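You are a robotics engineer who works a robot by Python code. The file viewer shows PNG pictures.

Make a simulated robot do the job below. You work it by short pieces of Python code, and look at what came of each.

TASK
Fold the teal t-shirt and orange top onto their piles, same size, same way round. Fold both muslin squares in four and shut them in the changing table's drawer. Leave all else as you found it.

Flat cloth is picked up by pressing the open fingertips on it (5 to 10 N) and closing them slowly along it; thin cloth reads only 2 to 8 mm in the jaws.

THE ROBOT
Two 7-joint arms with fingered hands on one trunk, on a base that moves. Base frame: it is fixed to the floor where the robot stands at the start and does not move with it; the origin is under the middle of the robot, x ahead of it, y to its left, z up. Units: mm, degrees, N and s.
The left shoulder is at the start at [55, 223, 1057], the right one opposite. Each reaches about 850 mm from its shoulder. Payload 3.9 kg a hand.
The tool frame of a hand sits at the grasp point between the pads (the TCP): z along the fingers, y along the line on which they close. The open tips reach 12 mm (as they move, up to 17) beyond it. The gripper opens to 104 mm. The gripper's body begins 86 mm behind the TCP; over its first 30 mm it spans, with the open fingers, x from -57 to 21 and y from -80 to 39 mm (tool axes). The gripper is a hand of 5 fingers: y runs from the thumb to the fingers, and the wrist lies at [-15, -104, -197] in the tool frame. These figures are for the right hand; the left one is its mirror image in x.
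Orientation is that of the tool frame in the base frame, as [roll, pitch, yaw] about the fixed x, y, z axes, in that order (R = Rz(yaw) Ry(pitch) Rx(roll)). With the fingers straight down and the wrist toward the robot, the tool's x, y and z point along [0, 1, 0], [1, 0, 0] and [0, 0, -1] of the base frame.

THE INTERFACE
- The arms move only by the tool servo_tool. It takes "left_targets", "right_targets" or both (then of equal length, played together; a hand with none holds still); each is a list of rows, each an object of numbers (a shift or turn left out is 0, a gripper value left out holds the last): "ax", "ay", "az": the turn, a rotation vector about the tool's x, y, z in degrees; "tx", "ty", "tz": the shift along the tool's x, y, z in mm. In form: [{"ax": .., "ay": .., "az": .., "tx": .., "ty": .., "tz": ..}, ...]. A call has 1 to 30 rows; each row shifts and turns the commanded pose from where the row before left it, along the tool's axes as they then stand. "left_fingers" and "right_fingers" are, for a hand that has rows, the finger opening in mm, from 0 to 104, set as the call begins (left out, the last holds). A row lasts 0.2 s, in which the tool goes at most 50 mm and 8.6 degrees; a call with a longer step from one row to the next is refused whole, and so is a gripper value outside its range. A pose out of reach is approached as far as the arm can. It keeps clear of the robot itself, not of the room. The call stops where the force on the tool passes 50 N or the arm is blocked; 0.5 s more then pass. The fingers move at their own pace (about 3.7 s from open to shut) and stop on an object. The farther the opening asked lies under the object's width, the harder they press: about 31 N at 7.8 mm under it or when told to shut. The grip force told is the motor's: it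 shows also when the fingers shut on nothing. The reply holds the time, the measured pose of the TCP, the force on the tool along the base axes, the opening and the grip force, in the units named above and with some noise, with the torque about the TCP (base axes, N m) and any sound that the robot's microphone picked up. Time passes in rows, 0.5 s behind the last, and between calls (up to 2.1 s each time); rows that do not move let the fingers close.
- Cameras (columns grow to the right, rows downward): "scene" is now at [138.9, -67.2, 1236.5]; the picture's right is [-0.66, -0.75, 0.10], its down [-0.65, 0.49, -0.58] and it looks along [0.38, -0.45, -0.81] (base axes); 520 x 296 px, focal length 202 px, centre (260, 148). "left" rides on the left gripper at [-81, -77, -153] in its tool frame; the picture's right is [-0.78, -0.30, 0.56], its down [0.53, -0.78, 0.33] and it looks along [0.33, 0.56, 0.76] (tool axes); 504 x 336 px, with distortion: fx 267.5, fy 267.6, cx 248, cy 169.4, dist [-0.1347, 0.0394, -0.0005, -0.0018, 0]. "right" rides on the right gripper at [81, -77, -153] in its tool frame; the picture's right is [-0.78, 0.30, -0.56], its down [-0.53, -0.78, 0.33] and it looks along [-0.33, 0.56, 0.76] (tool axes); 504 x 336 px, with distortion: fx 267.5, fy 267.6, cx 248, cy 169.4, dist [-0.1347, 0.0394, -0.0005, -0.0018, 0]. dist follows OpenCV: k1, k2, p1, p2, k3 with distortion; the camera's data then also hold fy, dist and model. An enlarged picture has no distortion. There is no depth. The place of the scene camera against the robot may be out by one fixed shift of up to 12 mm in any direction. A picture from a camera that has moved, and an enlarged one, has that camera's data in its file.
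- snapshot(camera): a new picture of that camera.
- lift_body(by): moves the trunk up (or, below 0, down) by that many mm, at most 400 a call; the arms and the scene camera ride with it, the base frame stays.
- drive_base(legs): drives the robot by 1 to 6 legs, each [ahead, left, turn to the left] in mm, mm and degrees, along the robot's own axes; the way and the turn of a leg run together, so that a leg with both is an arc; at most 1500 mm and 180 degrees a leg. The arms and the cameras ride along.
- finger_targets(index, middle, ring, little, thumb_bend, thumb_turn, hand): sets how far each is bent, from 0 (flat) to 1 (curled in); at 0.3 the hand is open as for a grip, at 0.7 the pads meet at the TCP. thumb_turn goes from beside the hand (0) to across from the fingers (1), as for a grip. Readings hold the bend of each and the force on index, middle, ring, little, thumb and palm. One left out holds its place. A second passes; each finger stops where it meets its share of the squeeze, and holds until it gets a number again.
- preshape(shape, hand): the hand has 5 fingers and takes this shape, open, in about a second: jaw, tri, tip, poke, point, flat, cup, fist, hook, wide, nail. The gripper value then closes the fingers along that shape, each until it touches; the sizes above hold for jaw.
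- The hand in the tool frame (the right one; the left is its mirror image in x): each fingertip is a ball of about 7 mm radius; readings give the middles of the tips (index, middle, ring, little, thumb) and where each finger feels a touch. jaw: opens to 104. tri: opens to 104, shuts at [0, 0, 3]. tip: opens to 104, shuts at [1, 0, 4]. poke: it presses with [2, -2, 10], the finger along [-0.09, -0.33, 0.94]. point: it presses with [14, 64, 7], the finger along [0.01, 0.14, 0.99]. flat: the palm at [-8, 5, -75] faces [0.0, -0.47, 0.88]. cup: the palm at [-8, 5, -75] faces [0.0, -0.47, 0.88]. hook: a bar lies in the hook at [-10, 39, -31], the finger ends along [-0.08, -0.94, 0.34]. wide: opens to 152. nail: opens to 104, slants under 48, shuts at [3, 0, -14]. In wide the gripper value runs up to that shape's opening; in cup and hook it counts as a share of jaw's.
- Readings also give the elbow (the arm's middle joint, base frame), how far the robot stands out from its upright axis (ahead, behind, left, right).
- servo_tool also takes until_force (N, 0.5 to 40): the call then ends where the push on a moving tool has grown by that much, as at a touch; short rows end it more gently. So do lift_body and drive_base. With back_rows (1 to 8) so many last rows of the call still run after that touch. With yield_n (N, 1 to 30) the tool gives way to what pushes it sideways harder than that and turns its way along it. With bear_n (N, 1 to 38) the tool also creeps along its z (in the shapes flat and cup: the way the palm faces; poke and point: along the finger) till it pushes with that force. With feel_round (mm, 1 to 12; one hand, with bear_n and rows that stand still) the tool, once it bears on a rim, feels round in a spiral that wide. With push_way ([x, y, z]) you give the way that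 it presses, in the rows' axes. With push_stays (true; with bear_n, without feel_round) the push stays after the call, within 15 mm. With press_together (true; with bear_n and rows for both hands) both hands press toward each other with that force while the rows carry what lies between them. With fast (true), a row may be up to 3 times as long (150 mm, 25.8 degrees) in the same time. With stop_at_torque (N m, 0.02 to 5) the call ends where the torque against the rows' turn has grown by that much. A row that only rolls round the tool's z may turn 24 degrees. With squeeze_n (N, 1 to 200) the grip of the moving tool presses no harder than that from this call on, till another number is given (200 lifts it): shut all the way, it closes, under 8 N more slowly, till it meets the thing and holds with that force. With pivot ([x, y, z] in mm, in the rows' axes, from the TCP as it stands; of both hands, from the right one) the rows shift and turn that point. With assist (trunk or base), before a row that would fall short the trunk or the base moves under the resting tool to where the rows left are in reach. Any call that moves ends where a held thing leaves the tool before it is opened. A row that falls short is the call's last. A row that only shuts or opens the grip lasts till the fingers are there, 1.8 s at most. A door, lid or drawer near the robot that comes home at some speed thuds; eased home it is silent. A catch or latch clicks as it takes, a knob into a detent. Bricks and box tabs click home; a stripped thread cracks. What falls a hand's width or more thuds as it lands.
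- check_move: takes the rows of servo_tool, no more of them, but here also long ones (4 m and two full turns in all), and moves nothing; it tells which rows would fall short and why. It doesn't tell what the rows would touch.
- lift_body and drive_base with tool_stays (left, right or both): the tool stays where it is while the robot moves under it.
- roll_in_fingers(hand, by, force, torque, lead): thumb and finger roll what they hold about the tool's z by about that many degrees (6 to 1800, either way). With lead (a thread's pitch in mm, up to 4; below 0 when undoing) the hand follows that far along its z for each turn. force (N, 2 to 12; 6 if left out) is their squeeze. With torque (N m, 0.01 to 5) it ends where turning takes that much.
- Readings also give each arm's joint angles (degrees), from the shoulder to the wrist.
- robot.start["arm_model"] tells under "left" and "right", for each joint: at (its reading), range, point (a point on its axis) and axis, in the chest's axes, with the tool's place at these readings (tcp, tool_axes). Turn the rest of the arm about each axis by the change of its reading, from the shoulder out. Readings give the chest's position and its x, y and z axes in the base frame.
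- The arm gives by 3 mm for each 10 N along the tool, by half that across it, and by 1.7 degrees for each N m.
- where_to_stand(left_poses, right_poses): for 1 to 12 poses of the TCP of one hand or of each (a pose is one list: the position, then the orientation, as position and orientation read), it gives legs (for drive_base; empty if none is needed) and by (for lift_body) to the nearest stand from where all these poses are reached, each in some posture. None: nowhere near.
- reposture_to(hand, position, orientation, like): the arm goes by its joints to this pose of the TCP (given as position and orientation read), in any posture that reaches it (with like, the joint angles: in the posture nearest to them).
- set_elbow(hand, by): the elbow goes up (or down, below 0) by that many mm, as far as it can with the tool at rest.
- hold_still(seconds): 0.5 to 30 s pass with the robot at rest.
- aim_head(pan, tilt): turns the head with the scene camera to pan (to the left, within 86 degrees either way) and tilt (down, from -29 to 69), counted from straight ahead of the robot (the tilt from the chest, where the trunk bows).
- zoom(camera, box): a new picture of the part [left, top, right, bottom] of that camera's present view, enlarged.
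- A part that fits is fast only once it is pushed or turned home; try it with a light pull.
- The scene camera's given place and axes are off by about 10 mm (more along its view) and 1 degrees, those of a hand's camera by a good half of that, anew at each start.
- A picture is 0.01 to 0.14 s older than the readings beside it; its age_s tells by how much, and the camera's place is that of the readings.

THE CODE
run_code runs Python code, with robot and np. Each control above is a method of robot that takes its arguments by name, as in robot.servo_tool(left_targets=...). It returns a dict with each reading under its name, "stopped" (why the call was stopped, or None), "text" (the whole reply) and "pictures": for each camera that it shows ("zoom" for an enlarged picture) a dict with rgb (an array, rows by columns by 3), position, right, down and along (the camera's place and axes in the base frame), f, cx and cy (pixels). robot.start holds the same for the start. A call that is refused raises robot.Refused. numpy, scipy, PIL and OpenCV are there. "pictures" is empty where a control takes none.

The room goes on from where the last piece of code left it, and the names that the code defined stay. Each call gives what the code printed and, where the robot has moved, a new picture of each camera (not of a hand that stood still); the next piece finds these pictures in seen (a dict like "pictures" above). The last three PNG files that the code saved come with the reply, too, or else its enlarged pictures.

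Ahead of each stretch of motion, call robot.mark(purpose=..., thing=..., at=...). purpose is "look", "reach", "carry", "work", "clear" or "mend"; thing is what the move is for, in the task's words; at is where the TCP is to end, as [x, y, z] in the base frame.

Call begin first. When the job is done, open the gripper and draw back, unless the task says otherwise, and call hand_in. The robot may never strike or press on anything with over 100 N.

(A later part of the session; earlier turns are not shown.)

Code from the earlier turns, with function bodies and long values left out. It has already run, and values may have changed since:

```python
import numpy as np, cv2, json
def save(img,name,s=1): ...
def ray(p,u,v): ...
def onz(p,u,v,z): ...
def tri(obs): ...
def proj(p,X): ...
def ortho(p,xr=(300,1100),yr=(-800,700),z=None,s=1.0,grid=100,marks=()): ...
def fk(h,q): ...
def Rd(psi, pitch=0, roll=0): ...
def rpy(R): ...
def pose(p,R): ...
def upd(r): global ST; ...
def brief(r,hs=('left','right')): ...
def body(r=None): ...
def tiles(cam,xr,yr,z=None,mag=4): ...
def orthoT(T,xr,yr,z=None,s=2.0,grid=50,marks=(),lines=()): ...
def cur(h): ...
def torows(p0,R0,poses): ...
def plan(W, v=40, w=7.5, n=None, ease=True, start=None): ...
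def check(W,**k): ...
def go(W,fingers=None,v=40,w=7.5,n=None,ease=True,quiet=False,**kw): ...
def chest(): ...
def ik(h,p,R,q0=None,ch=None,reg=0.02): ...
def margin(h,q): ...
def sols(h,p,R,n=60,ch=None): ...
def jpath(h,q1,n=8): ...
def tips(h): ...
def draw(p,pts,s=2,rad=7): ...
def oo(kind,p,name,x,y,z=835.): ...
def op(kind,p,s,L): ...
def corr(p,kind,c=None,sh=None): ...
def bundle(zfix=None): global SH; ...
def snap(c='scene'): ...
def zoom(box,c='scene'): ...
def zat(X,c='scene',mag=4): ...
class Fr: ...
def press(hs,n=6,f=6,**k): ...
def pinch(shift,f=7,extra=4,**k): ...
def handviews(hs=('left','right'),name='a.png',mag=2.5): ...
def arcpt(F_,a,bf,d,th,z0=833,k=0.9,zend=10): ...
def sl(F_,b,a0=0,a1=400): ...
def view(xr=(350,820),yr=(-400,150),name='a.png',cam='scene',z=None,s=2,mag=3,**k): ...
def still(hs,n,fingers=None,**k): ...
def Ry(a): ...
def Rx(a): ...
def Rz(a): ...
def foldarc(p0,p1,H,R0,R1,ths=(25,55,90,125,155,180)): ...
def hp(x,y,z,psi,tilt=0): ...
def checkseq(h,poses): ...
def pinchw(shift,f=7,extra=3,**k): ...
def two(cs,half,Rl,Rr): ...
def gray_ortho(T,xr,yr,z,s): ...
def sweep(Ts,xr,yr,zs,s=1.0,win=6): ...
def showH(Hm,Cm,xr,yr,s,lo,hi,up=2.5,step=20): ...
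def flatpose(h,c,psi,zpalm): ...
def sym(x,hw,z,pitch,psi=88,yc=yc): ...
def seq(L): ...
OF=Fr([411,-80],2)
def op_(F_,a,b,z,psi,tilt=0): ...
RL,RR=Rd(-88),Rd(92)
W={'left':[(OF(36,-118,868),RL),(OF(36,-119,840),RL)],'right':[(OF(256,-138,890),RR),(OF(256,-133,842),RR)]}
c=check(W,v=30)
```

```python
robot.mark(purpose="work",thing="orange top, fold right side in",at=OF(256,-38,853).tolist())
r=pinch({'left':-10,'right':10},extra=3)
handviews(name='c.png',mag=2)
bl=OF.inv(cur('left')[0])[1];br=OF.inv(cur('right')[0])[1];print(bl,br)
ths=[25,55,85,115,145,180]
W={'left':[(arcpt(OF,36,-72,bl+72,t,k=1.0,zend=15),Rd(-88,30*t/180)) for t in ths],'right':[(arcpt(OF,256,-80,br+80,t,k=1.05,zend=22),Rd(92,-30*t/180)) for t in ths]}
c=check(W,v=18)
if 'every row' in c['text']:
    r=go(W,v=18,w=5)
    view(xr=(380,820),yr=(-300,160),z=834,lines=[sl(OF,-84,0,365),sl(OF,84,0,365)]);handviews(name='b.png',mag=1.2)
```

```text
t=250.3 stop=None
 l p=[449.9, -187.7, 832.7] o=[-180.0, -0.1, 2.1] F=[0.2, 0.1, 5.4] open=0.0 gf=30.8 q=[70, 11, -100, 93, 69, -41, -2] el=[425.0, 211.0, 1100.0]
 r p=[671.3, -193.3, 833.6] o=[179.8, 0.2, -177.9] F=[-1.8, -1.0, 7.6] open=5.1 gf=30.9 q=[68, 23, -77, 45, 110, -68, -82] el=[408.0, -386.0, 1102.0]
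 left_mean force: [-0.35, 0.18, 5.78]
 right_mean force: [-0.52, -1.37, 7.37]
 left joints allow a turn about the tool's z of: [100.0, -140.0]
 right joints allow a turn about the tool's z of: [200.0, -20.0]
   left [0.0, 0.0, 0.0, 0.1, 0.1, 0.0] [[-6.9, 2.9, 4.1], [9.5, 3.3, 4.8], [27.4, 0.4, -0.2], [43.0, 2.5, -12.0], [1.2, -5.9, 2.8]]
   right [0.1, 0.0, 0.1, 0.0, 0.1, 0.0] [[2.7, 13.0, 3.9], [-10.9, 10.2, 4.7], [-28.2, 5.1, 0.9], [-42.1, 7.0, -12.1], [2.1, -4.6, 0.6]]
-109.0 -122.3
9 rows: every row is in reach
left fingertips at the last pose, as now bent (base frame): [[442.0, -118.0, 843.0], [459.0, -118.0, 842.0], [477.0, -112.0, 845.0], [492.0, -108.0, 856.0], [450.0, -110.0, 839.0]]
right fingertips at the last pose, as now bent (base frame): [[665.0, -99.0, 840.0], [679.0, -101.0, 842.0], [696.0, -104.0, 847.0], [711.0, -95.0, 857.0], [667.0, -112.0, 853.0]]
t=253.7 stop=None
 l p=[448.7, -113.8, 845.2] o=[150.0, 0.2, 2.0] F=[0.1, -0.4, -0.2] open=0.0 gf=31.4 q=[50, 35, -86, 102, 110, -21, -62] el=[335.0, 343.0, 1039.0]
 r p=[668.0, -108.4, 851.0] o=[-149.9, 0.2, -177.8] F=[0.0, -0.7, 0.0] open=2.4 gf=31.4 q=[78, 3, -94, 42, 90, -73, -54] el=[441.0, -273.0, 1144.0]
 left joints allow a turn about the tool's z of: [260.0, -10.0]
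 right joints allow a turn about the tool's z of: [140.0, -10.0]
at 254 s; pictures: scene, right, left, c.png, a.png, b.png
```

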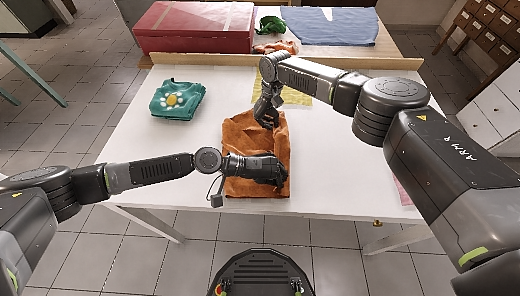

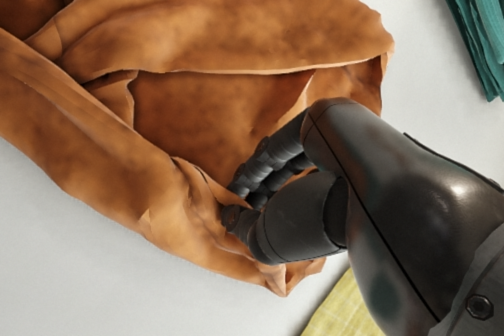

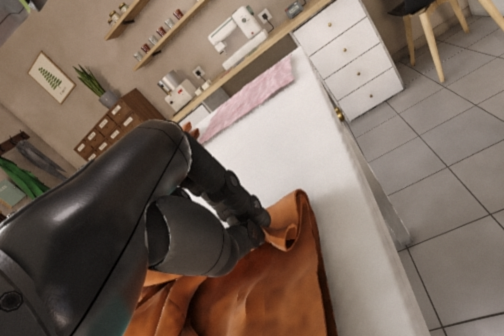

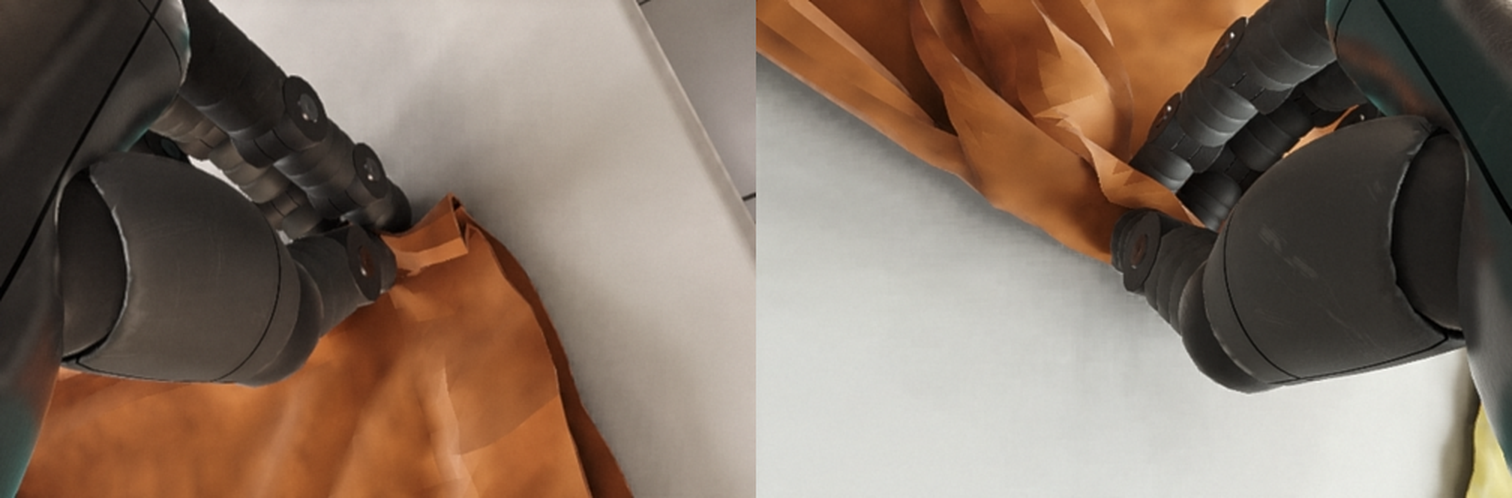

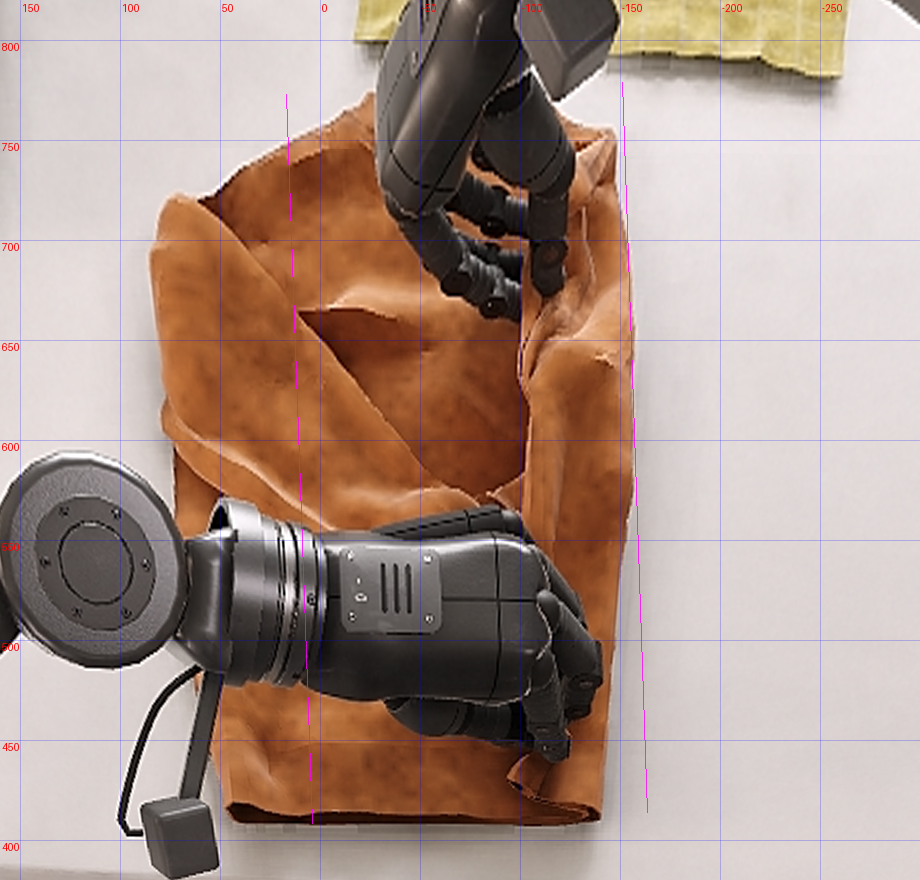

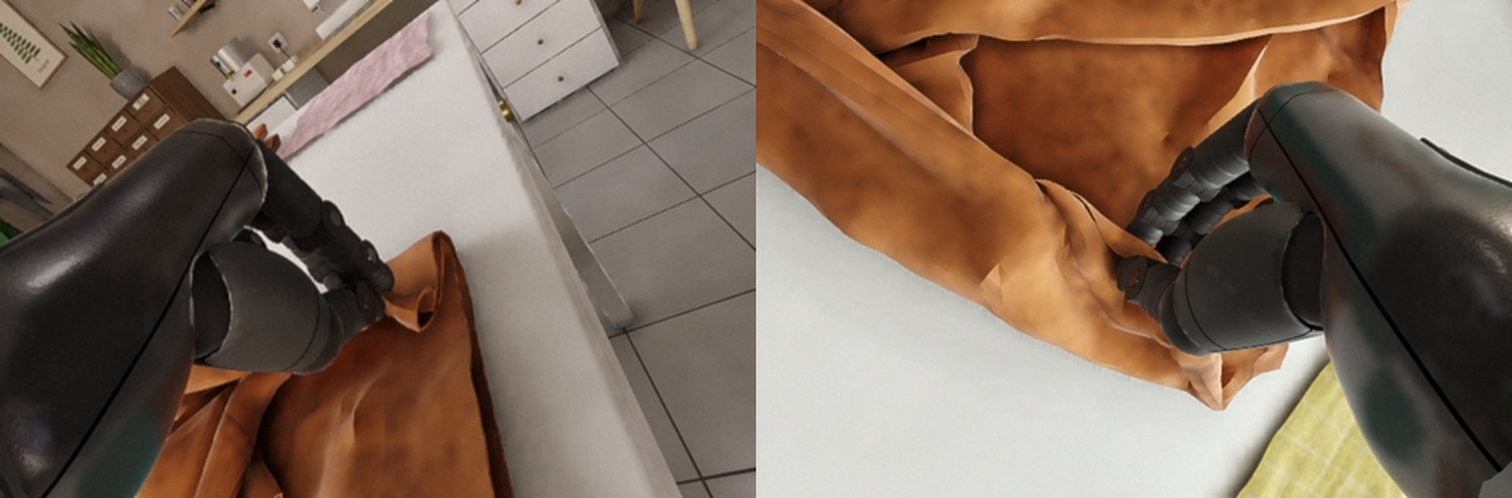

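```python
robot.mark(purpose="clear",thing="orange top, right flap",at=OF(150,-60,935).tolist())
W={'left':[(OF(36,-38,851),Rd(-88,22))],'right':[(OF(256,-38,857),Rd(92,-20))]}
r=go(W,fingers={'left':24,'right':28},n=6,quiet=True)
W={'left':[(OF(36,-20,857),Rd(-88,18)),(OF(40,10,895),Rd(-88,12)),(OF(130,190,935),Rd(-88,0))],
   'right':[(OF(256,-22,863),Rd(92,-12)),(OF(250,-15,905),Rd(92,-4)),(OF(130,-130,940),Rd(88,0))]}
r=go(W,v=28)
xr,yr=(380,820),(-300,160)
Ts=[tiles('scene',xr,yr,835,3),tiles('left',xr,yr,835,2),tiles('right',xr,yr,835,2)]
save(orthoT(Ts[0],xr,yr,836,2,lines=[sl(OF,-84,0,365),sl(OF,84,0,365)]),'a.png');handviews(name='b.png',mag=1.0)
```

```text
t=259.3 stop=None
 l p=[535.2, 113.8, 934.9] o=[-179.8, 0.3, 1.9] F=[-0.4, -0.8, 0.2] open=24.5 gf=0.0 q=[84, 54, -96, 100, 113, -54, -53] el=[330.0, 423.0, 1191.0]
 r p=[545.7, -205.0, 940.3] o=[-179.9, -0.1, 178.0] F=[0.1, -0.6, 0.3] open=28.9 gf=0.0 q=[72, 50, -78, 98, 104, -62, -48] el=[335.0, -517.0, 1150.0]
 left joints allow a turn about the tool's z of: [140.0, -190.0]
 right joints allow a turn about the tool's z of: [190.0, -140.0]
at 259 s; pictures: scene, right, left, a.png, b.png
```

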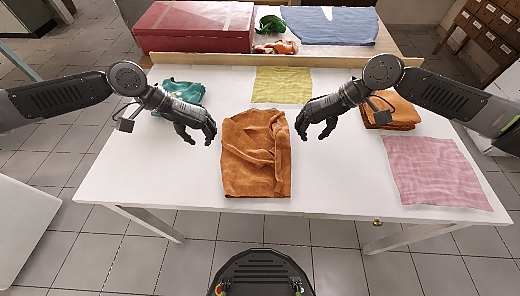

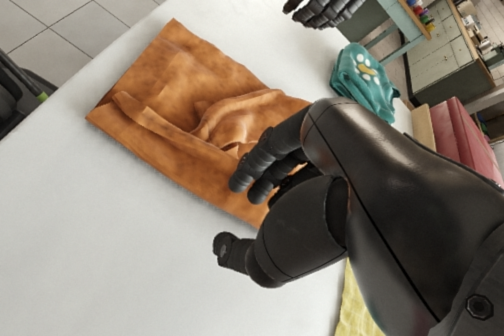

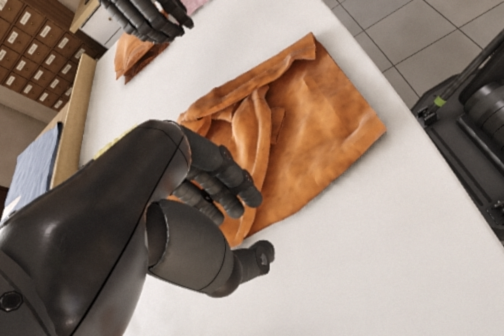

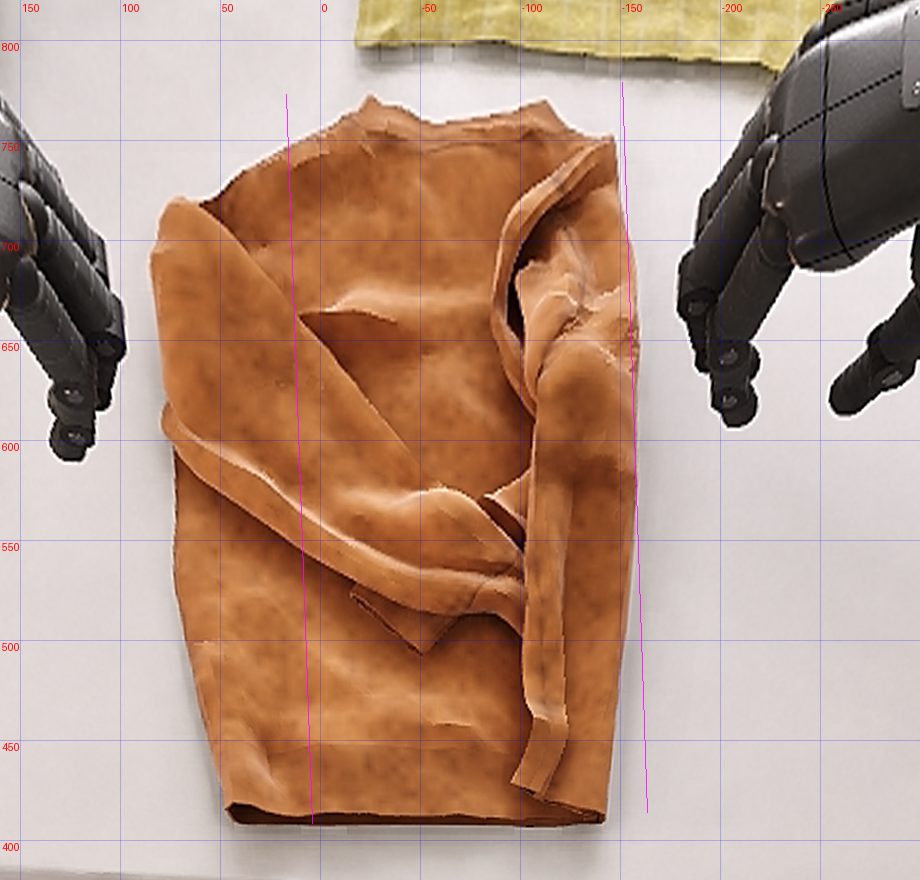

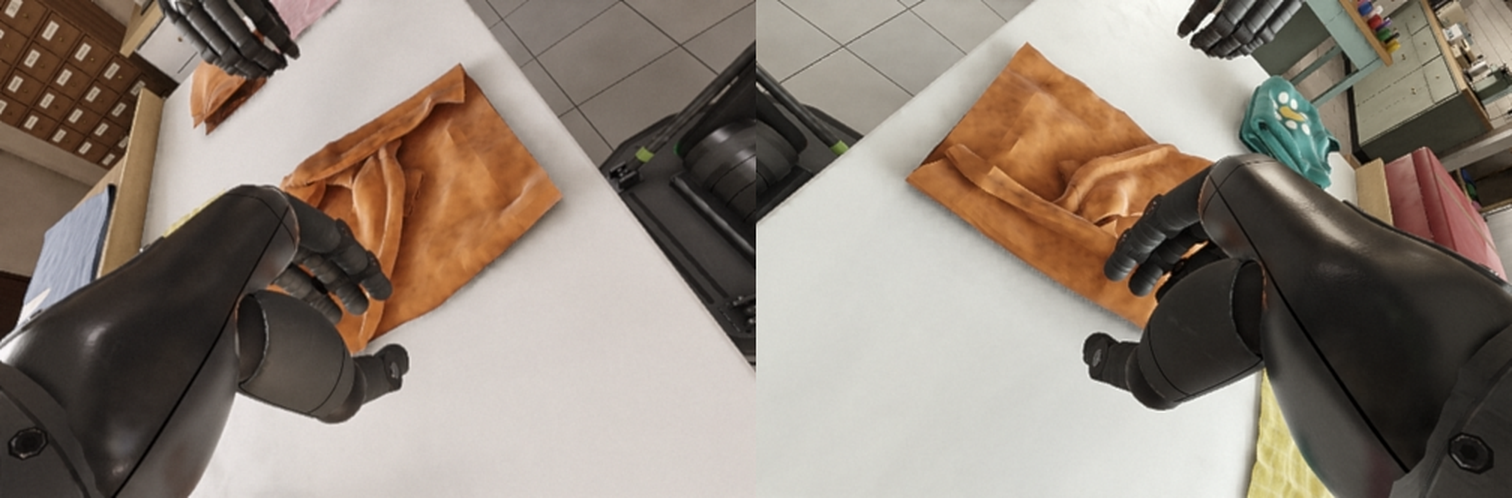

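```python
robot.mark(purpose="reach",thing="orange top, left edge",at=OF(256,134,834).tolist())
W={'right':[(OF(60,60,915),RR),(OF(34,121,868),RR),(OF(34,122,840),RR)],'left':[(OF(220,150,915),RL),(OF(254,137,885),RL),(OF(254,134,842),RL)]}
c=check(W,v=32)
if 'every row' in c['text']:
    r=go(W,fingers={'right':21,'left':24},v=32)
    r=press(['left','right'],n=5)
    handviews(name='a.png',mag=2)
```

```text
13 rows: every row is in reach
left fingertips at the last pose, as now bent (base frame): [[655.0, 44.0, 838.0], [672.0, 44.0, 838.0], [689.0, 44.0, 842.0], [703.0, 42.0, 854.0], [659.0, 83.0, 839.0]]
right fingertips at the last pose, as now bent (base frame): [[434.0, 64.0, 835.0], [451.0, 65.0, 835.0], [468.0, 66.0, 839.0], [482.0, 68.0, 851.0], [441.0, 21.0, 836.0]]
t=262.4 stop=None
 r p=[440.1, 43.2, 839.5] o=[-179.7, -0.1, -178.1] F=[0.1, -0.6, 0.1] open=19.2 gf=0.0 q=[65, 18, -92, 100, 70, -48, -11] el=[407.0, -357.0, 1078.0]
 l p=[660.1, 62.7, 841.1] o=[179.6, 0.0, 1.9] F=[-0.6, -0.1, 0.5] open=24.5 gf=0.0 q=[73, 27, -91, 56, 119, -58, -73] el=[410.0, 299.0, 1127.0]
 left joints allow a turn about the tool's z of: [30.0, -30.0]
 right joints allow a turn about the tool's z of: [110.0, -160.0]
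t=264.1 stop=None
 l p=[660.4, 61.8, 835.3] o=[179.4, -0.1, 2.0] F=[-0.8, -0.1, 4.8] open=24.5 gf=0.1 q=[72, 26, -91, 55, 119, -58, -74] el=[410.0, 295.0, 1122.0]
 r p=[440.3, 42.8, 832.8] o=[-179.8, 0.0, -178.0] F=[0.4, -1.8, 7.5] open=19.7 gf=0.1 q=[64, 18, -93, 99, 70, -47, -12] el=[405.0, -356.0, 1074.0]
 left_mean force: [-0.16, -0.24, 2.54]
 right_mean force: [0.23, -1.33, 3.69]
 left joints allow a turn about the tool's z of: [30.0, -30.0]
 right joints allow a turn about the tool's z of: [110.0, -160.0]
   left [0.0, 0.0, 0.0, 0.0, 0.1, 0.0] [[-6.0, 17.7, 3.8], [10.4, 19.3, 4.1], [28.1, 20.5, -0.6], [41.6, 21.8, -11.3], [0.0, -19.8, 2.4]]
   right [0.1, 0.0, 0.1, 0.0, 0.1, 0.0] [[5.8, 18.8, 4.3], [-11.4, 17.0, 3.9], [-28.4, 18.5, -0.9], [-42.1, 20.1, -12.5], [-0.6, -18.7, 3.4]]
at 264 s; pictures: scene, right, left, a.png
```

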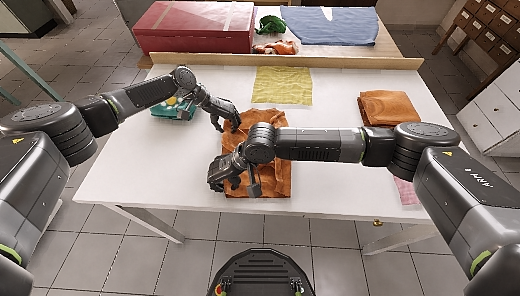

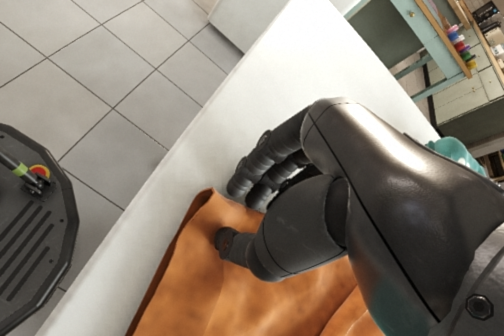

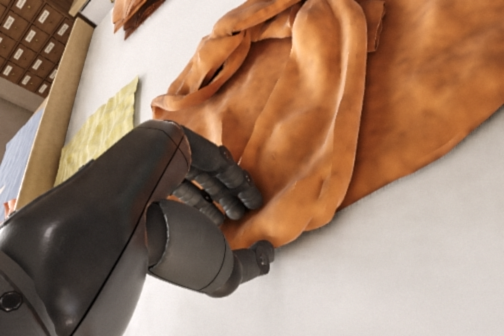

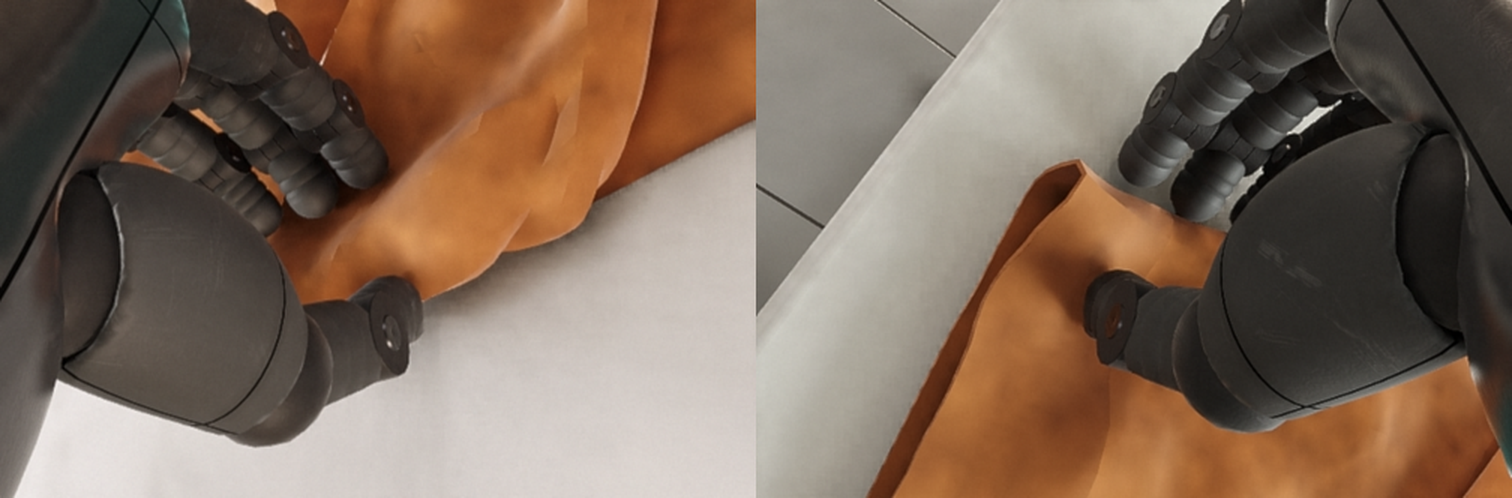

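```python
robot.mark(purpose="work",thing="orange top, fold left side in",at=OF(254,38,853).tolist())
r=pinch({'right':-9,'left':10},extra=3)
bl=OF.inv(cur('left')[0])[1];br=OF.inv(cur('right')[0])[1];print(bl,br)
W={'right':[(arcpt(OF,34,82,br-82,t,k=1.15,zend=16),Rd(92,30*t/180)) for t in ths],'left':[(arcpt(OF,254,81,bl-81,t,k=1.05,zend=22),Rd(-88,-30*t/180)) for t in ths]}
c=check(W,v=18)
if 'every row' in c['text']:
    r=go(W,v=18,w=5)
    view(xr=(380,820),yr=(-300,160),z=836,lines=[sl(OF,-84,0,365),sl(OF,84,0,365)]);handviews(name='b.png',mag=1.2)
```

```text
t=266.3 stop=None
 r p=[440.3, 34.4, 832.4] o=[179.9, 0.0, -178.0] F=[0.9, -1.5, 5.5] open=0.0 gf=31.0 q=[64, 19, -93, 100, 70, -47, -13] el=[403.0, -365.0, 1074.0]
 l p=[660.4, 51.7, 835.2] o=[179.4, -0.1, 2.0] F=[-1.8, 0.4, 8.0] open=0.0 gf=31.5 q=[72, 25, -91, 54, 118, -57, -74] el=[412.0, 290.0, 1121.0]
 left_mean force: [-0.19, -0.93, 7.77]
 right_mean force: [-0.09, -1.5, 5.76]
 right_touch: [None, [-8.9, 2.7, 13.3], None, None, None]
 left joints allow a turn about the tool's z of: [30.0, -30.0]
 right joints allow a turn about the tool's z of: [110.0, -160.0]
   right [0.1, 0.8, 0.0, 0.1, 0.1, 0.0] [[6.6, 2.5, 4.2], [-13.0, 3.3, 5.5], [-27.6, -0.3, 0.0], [-43.0, 2.7, -12.1], [-1.5, -5.3, 3.2]]
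   left [0.0, 0.0, 0.1, 0.0, 0.0, 0.0] [[-7.4, 4.2, 4.9], [12.8, 3.1, 3.5], [27.9, -0.2, 0.1], [43.0, 1.9, -12.5], [0.5, -7.1, 4.4]]
122.9 113.3
9 rows: every row is in reach
left fingertips at the last pose, as now bent (base frame): [[656.0, -32.0, 845.0], [676.0, -32.0, 847.0], [691.0, -30.0, 851.0], [707.0, -37.0, 860.0], [664.0, -23.0, 851.0]]
right fingertips at the last pose, as now bent (base frame): [[437.0, -25.0, 843.0], [457.0, -22.0, 843.0], [472.0, -27.0, 846.0], [486.0, -31.0, 857.0], [446.0, -31.0, 841.0]]
t=269.5 stop=None
 r p=[443.6, -28.7, 846.1] o=[150.3, 0.1, -178.2] F=[0.7, -0.7, 0.1] open=0.0 gf=31.1 q=[43, 39, -75, 102, 111, -33, -69] el=[304.0, -467.0, 1025.0]
 l p=[663.1, -31.7, 850.9] o=[-149.6, 0.1, 2.0] F=[-0.5, 0.8, 0.9] open=0.0 gf=31.0 q=[82, -3, -107, 37, 103, -68, -49] el=[443.0, 133.0, 1162.0]
 left joints allow a turn about the tool's z of: [10.0, -130.0]
 right joints allow a turn about the tool's z of: [10.0, -170.0]
at 270 s; pictures: scene, right, left, a.png, b.png
```

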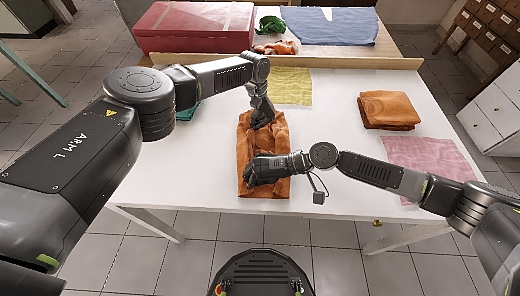

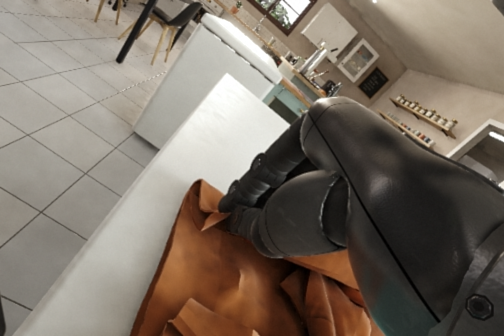

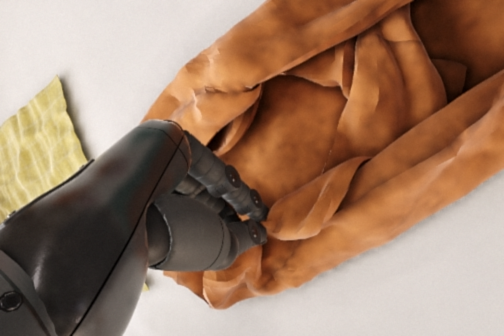

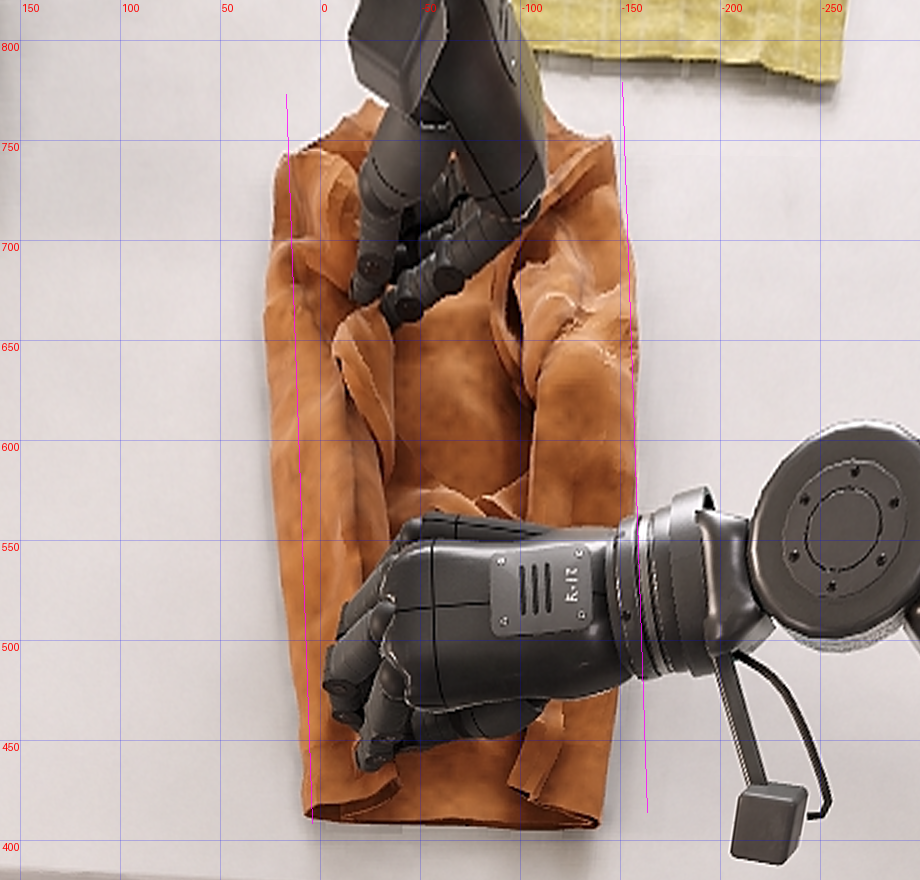

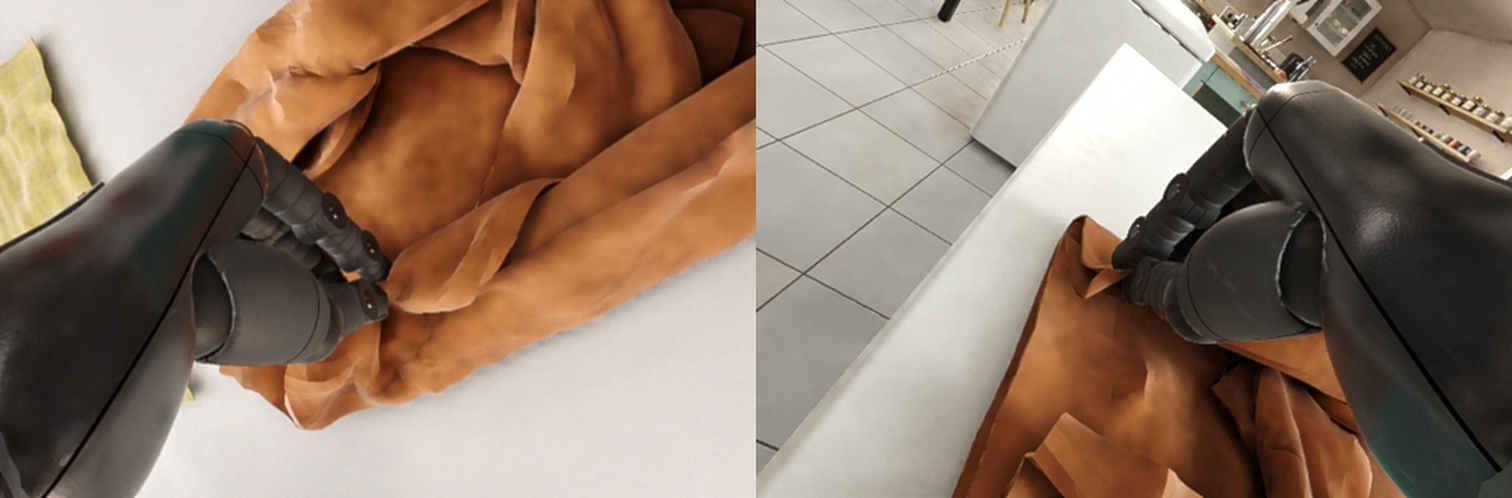

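```python
W={'right':[(OF(34,38,850),Rd(92,28))],'left':[(OF(254,8,858),Rd(-88,-24))]}
c=check(W,n=4)
if 'every row' in c['text']:
    r=go(W,n=4)
    view(xr=(380,820),yr=(-300,160),z=836,lines=[sl(OF,-84,0,365),sl(OF,84,0,365)]);handviews(name='b.png',mag=1.2)
```

```text
4 rows: every row is in reach
left fingertips at the last pose, as now bent (base frame): [[658.0, -65.0, 851.0], [678.0, -63.0, 853.0], [693.0, -61.0, 858.0], [708.0, -68.0, 868.0], [666.0, -57.0, 857.0]]
right fingertips at the last pose, as now bent (base frame): [[437.0, -38.0, 847.0], [456.0, -35.0, 847.0], [472.0, -39.0, 850.0], [486.0, -43.0, 861.0], [446.0, -43.0, 845.0]]
t=273.6 stop=None
 r p=[443.3, -40.6, 849.8] o=[151.8, -0.2, -177.6] F=[0.2, -0.5, -0.2] open=0.0 gf=31.1 q=[44, 41, -75, 103, 111, -34, -67] el=[305.0, -475.0, 1034.0]
 l p=[664.4, -62.8, 858.0] o=[-155.9, 0.1, 1.9] F=[-0.1, 0.7, 0.9] open=0.0 gf=30.7 q=[79, -3, -96, 36, 97, -69, -50] el=[441.0, 131.0, 1149.0]
 left joints allow a turn about the tool's z of: [10.0, -130.0]
 right joints allow a turn about the tool's z of: [10.0, -180.0]
at 274 s; pictures: scene, right, left, a.png, b.png
```

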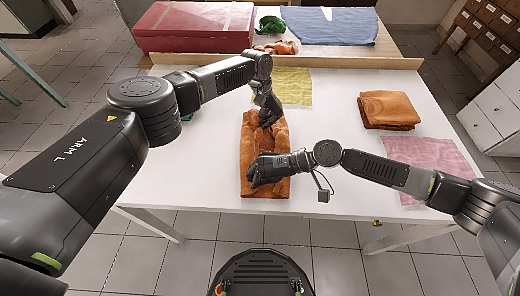

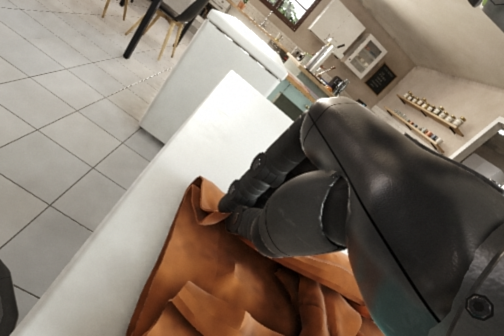

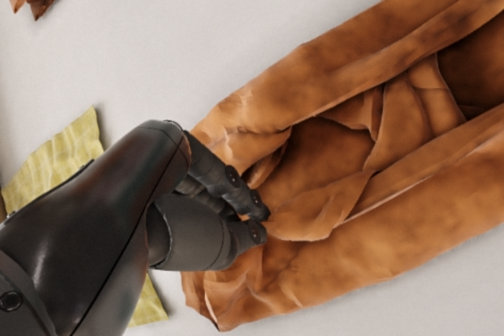

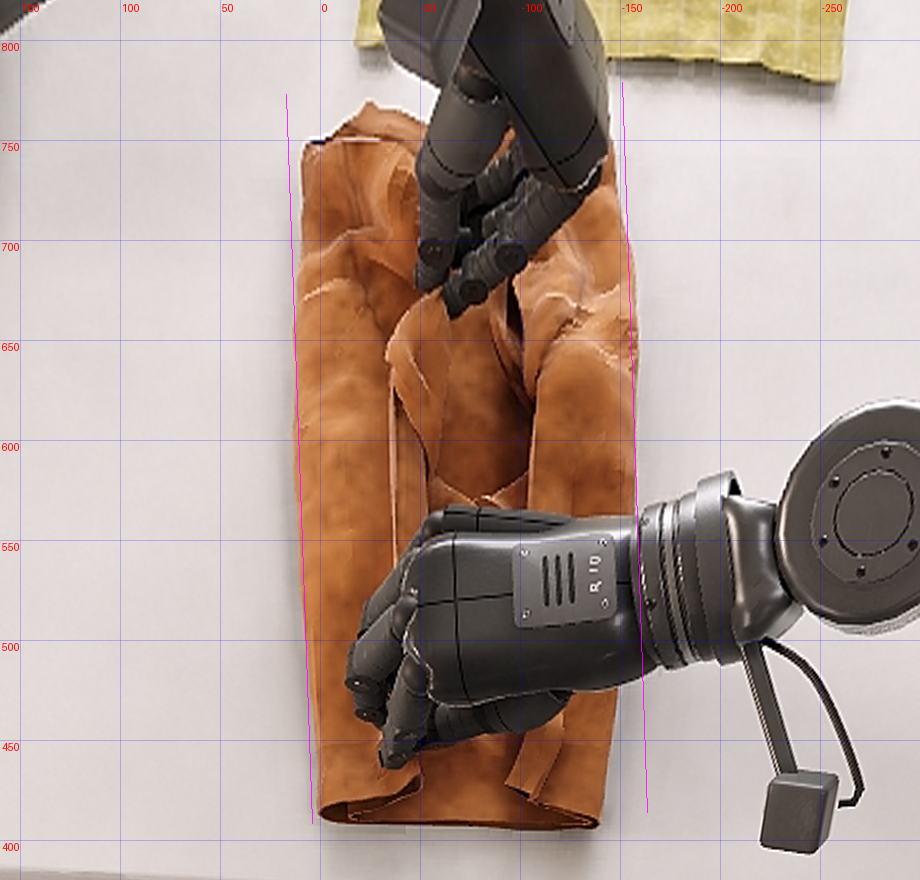

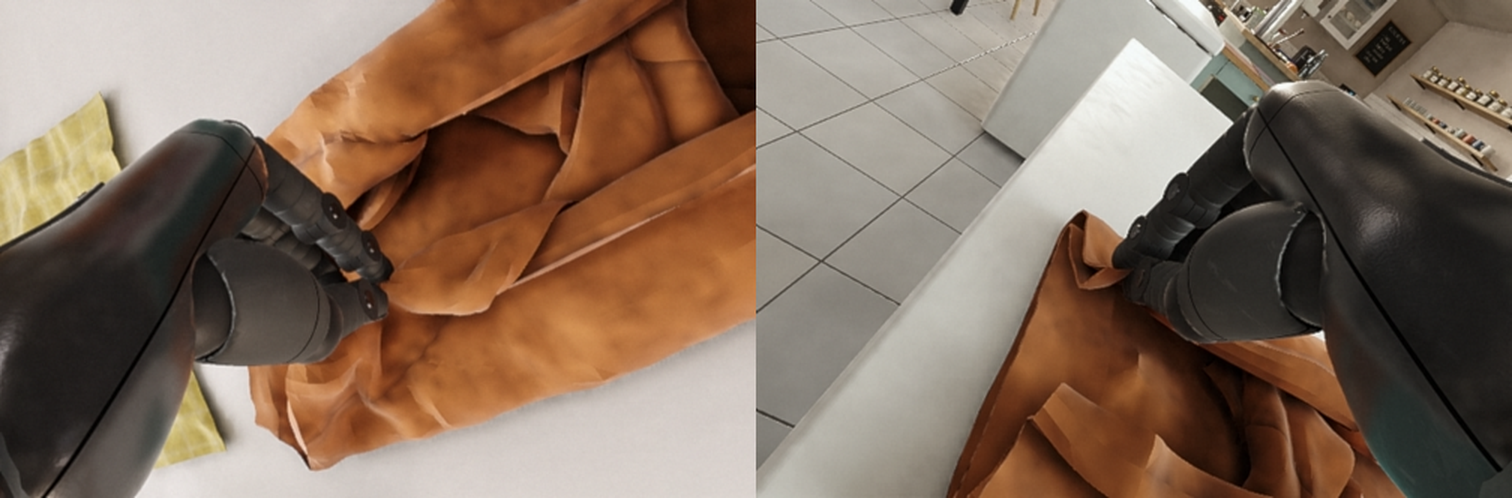

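```python
robot.mark(purpose="clear",thing="orange top, left flap",at=[705,10,910])
W={'right':[(OF(34,36,854),Rd(92,20))],'left':[(OF(254,6,861),Rd(-88,-18))]}
r=go(W,fingers={'left':30,'right':28},n=6,quiet=True)
robot.mark(purpose="reach",thing="orange top, shoulders",at=[705,10,910])
W={'right':[(OF(34,20,860),Rd(92,16)),(OF(45,-10,900),Rd(88,10)),(OF(140,-90,930),Rd(68,3)),hp(685,-160,910,46)],
   'left':[(OF(254,-8,866),Rd(-88,-12)),(OF(254,0,905),Rd(-84,-3)),(OF(275,50,925),Rd(-62,0)),hp(700,15,910,-42)]}
c=check(W,v=30)
if 'every row' in c['text']:
    r=go(W,v=30)
    xr,yr=(380,820),(-240,100)
    Ts=[tiles('scene',xr,yr,835,3),tiles('left',xr,yr,835,2),tiles('right',xr,yr,835,2)]
    Hm,Cm=sweep(Ts,xr,yr,np.arange(820,885,2),win=6)
    save(np.hstack([orthoT(Ts[0],xr,yr,836,2),showH(Hm,Cm,xr,yr,1,820,880,up=2,step=18)]),'a.png')
    save(np.hstack([orthoT(T,(620,820),(-200,60),838,2.5) for T in Ts[1:]]),'b.png')
```

```text
14 rows: every row is in reach
left fingertips at the last pose, as now bent (base frame): [[712.0, -3.0, 906.0], [723.0, 9.0, 906.0], [735.0, 21.0, 910.0], [745.0, 31.0, 922.0], [682.0, 31.0, 907.0]]
right fingertips at the last pose, as now bent (base frame): [[695.0, -142.0, 906.0], [707.0, -153.0, 906.0], [719.0, -164.0, 909.0], [731.0, -173.0, 922.0], [669.0, -177.0, 907.0]]
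t=278.5 stop=None
 r p=[685.0, -160.6, 909.8] o=[179.8, -0.2, 135.9] F=[0.1, -1.0, -0.2] open=29.2 gf=0.0 q=[74, 34, -84, 79, 78, -47, -2] el=[393.0, -445.0, 1141.0]
 l p=[699.9, 15.9, 909.9] o=[179.6, 0.1, 48.2] F=[-0.4, -0.6, 0.8] open=31.1 gf=0.2 q=[81, 28, -94, 76, 78, -42, 10] el=[416.0, 307.0, 1166.0]
 left joints allow a turn about the tool's z of: [60.0, -130.0]
 right joints allow a turn about the tool's z of: [150.0, -70.0]
at 279 s; pictures: scene, right, left, a.png, b.png
```

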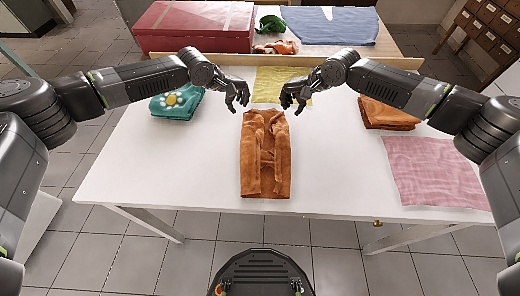

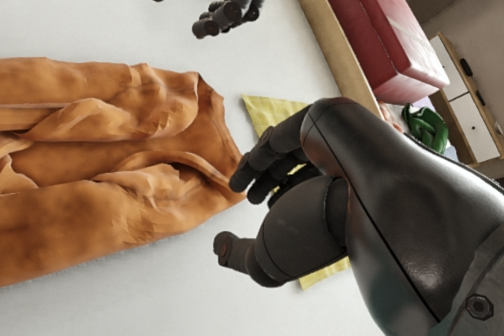

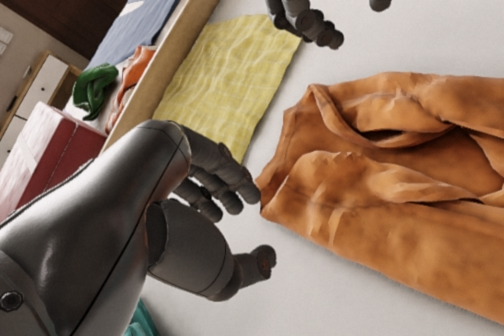

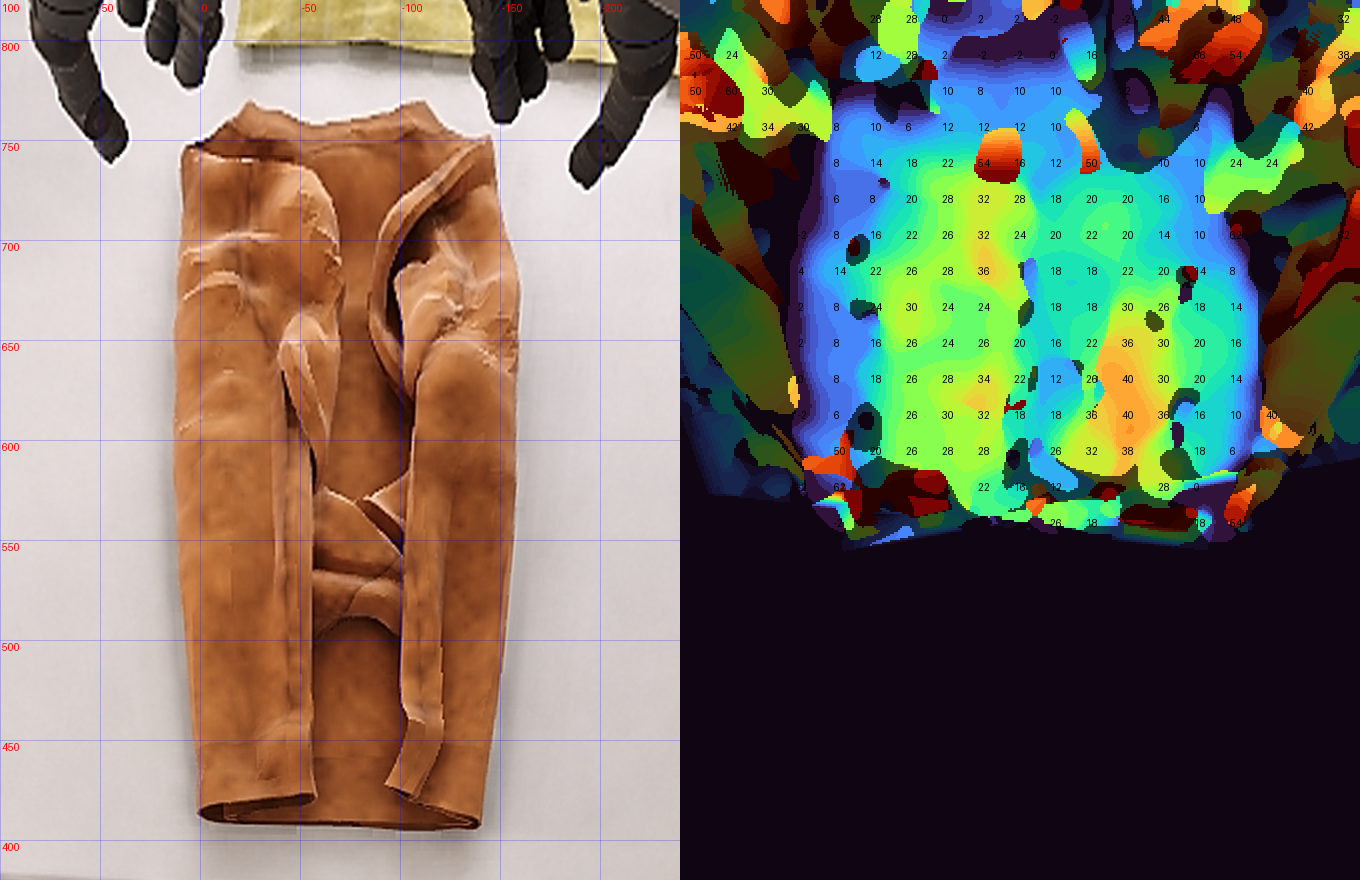

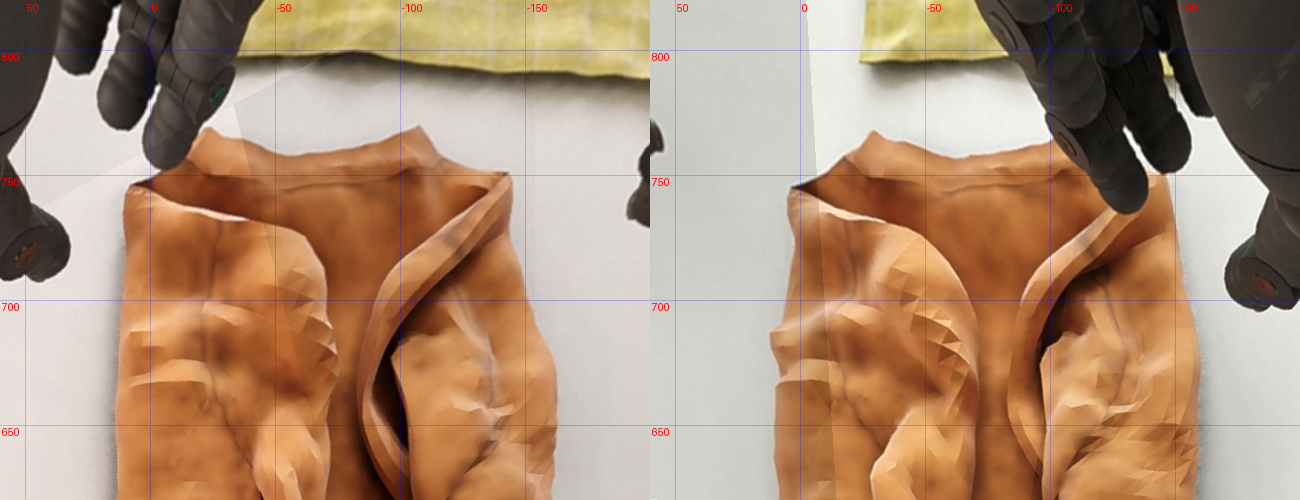

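```python
robot.mark(purpose="work",thing="orange top, press the folds flat",at=flatpose('right',(612,-82),78,850)[0].tolist())
r=upd(robot.preshape(shape='flat',hand='right'))
W={'right':[flatpose('right',(625,-110),70,925),flatpose('right',(612,-82),78,868)]}
c=check(W,v=30)
if 'every row' in c['text']:
    r=go(W,v=30)
    r=press(['right'],n=12,f=22)
    save(zat([600,-75,835],mag=2.5)['rgb'],'b.png',2)
```

```text
9 rows: every row is in reach
right fingertips at the last pose, as now bent (base frame): [[600.0, -16.0, 863.0], [624.0, -10.0, 865.0], [642.0, -25.0, 861.0], [657.0, -53.0, 861.0], [556.0, -54.0, 867.0]]
t=281.8 stop=None
 r p=[595.2, -89.2, 801.0] o=[151.9, -0.1, 167.8] F=[0.6, -1.1, -0.1] open=0.0 gf=0.1 q=[43, 31, -63, 72, 120, -41, -82] el=[323.0, -430.0, 1010.0]
 right joints allow a turn about the tool's z of: [20.0, -120.0]
t=284.7 stop=None
 r p=[595.4, -88.2, 766.1] o=[151.9, -0.1, 167.9] F=[-2.9, -1.9, 22.2] open=0.0 gf=0.0 q=[40, 26, -60, 64, 121, -44, -89] el=[320.0, -407.0, 993.0]
 left_mean force: [-0.23, -0.41, 0.32]
 right_mean force: [-1.41, -1.38, 9.75]
 right joints allow a turn about the tool's z of: [30.0, -100.0]
   right [0.1, 0.0, 0.0, 0.0, 0.1, 0.0] [[12.1, 95.7, -24.8], [-10.6, 106.6, -18.5], [-33.4, 98.0, -24.3], [-54.9, 75.0, -35.9], [40.1, 57.0, -46.6]]
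at 285 s; pictures: scene, right, b.png
```

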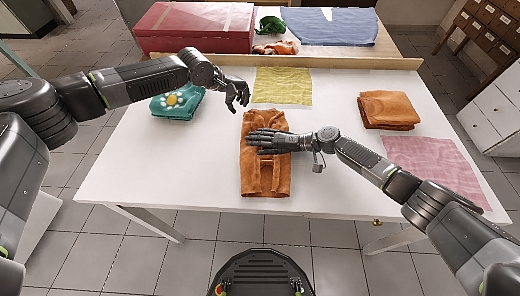

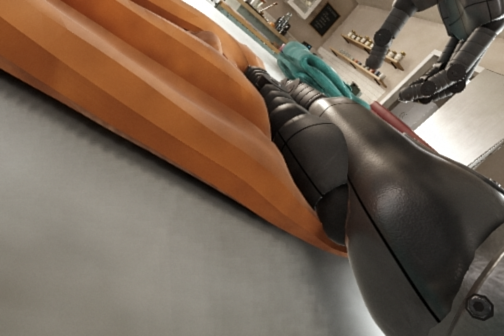

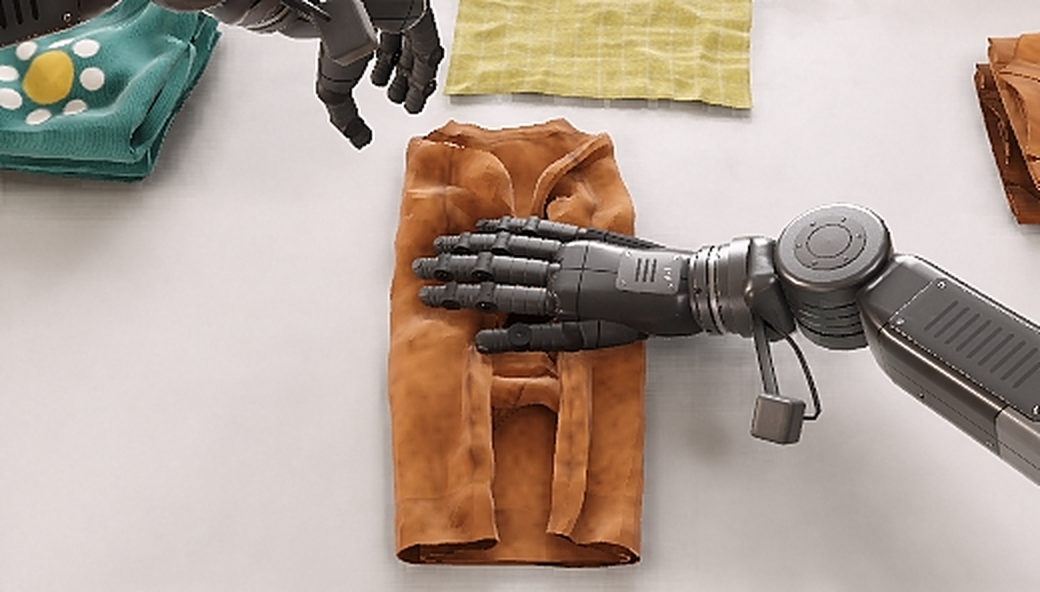

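```python
robot.mark(purpose="reach",thing="orange top, shoulders",at=[729,-126,836])
pr,Rr_=cur('right')
r=go({'right':[(pr+[0,0,60],Rr_),(np.array([650,-150,905.]),Rd(58,10))]},v=35,quiet=True)
r=upd(robot.preshape(shape='jaw',hand='right'))
r=go({'right':[hp(700,-150,900,42)]},fingers={'right':29},n=12)
xr,yr=(380,820),(-240,100)
Ts=[tiles('scene',xr,yr,835,3),tiles('left',xr,yr,835,2),tiles('right',xr,yr,835,2)]
Hm,Cm=sweep(Ts,xr,yr,np.arange(820,885,2),win=6)
save(np.hstack([orthoT(Ts[0],xr,yr,836,2),showH(Hm,Cm,xr,yr,1,820,880,up=2,step=18)]),'a.png')
```

```text
t=290.3 stop=None
 r p=[699.2, -149.8, 899.7] o=[-179.6, -0.1, 131.9] F=[-0.1, -0.7, 0.0] open=30.0 gf=0.2 q=[75, 31, -85, 75, 76, -46, 4] el=[403.0, -426.0, 1140.0]
 right joints allow a turn about the tool's z of: [130.0, -60.0]
at 290 s; pictures: scene, right, a.png
```

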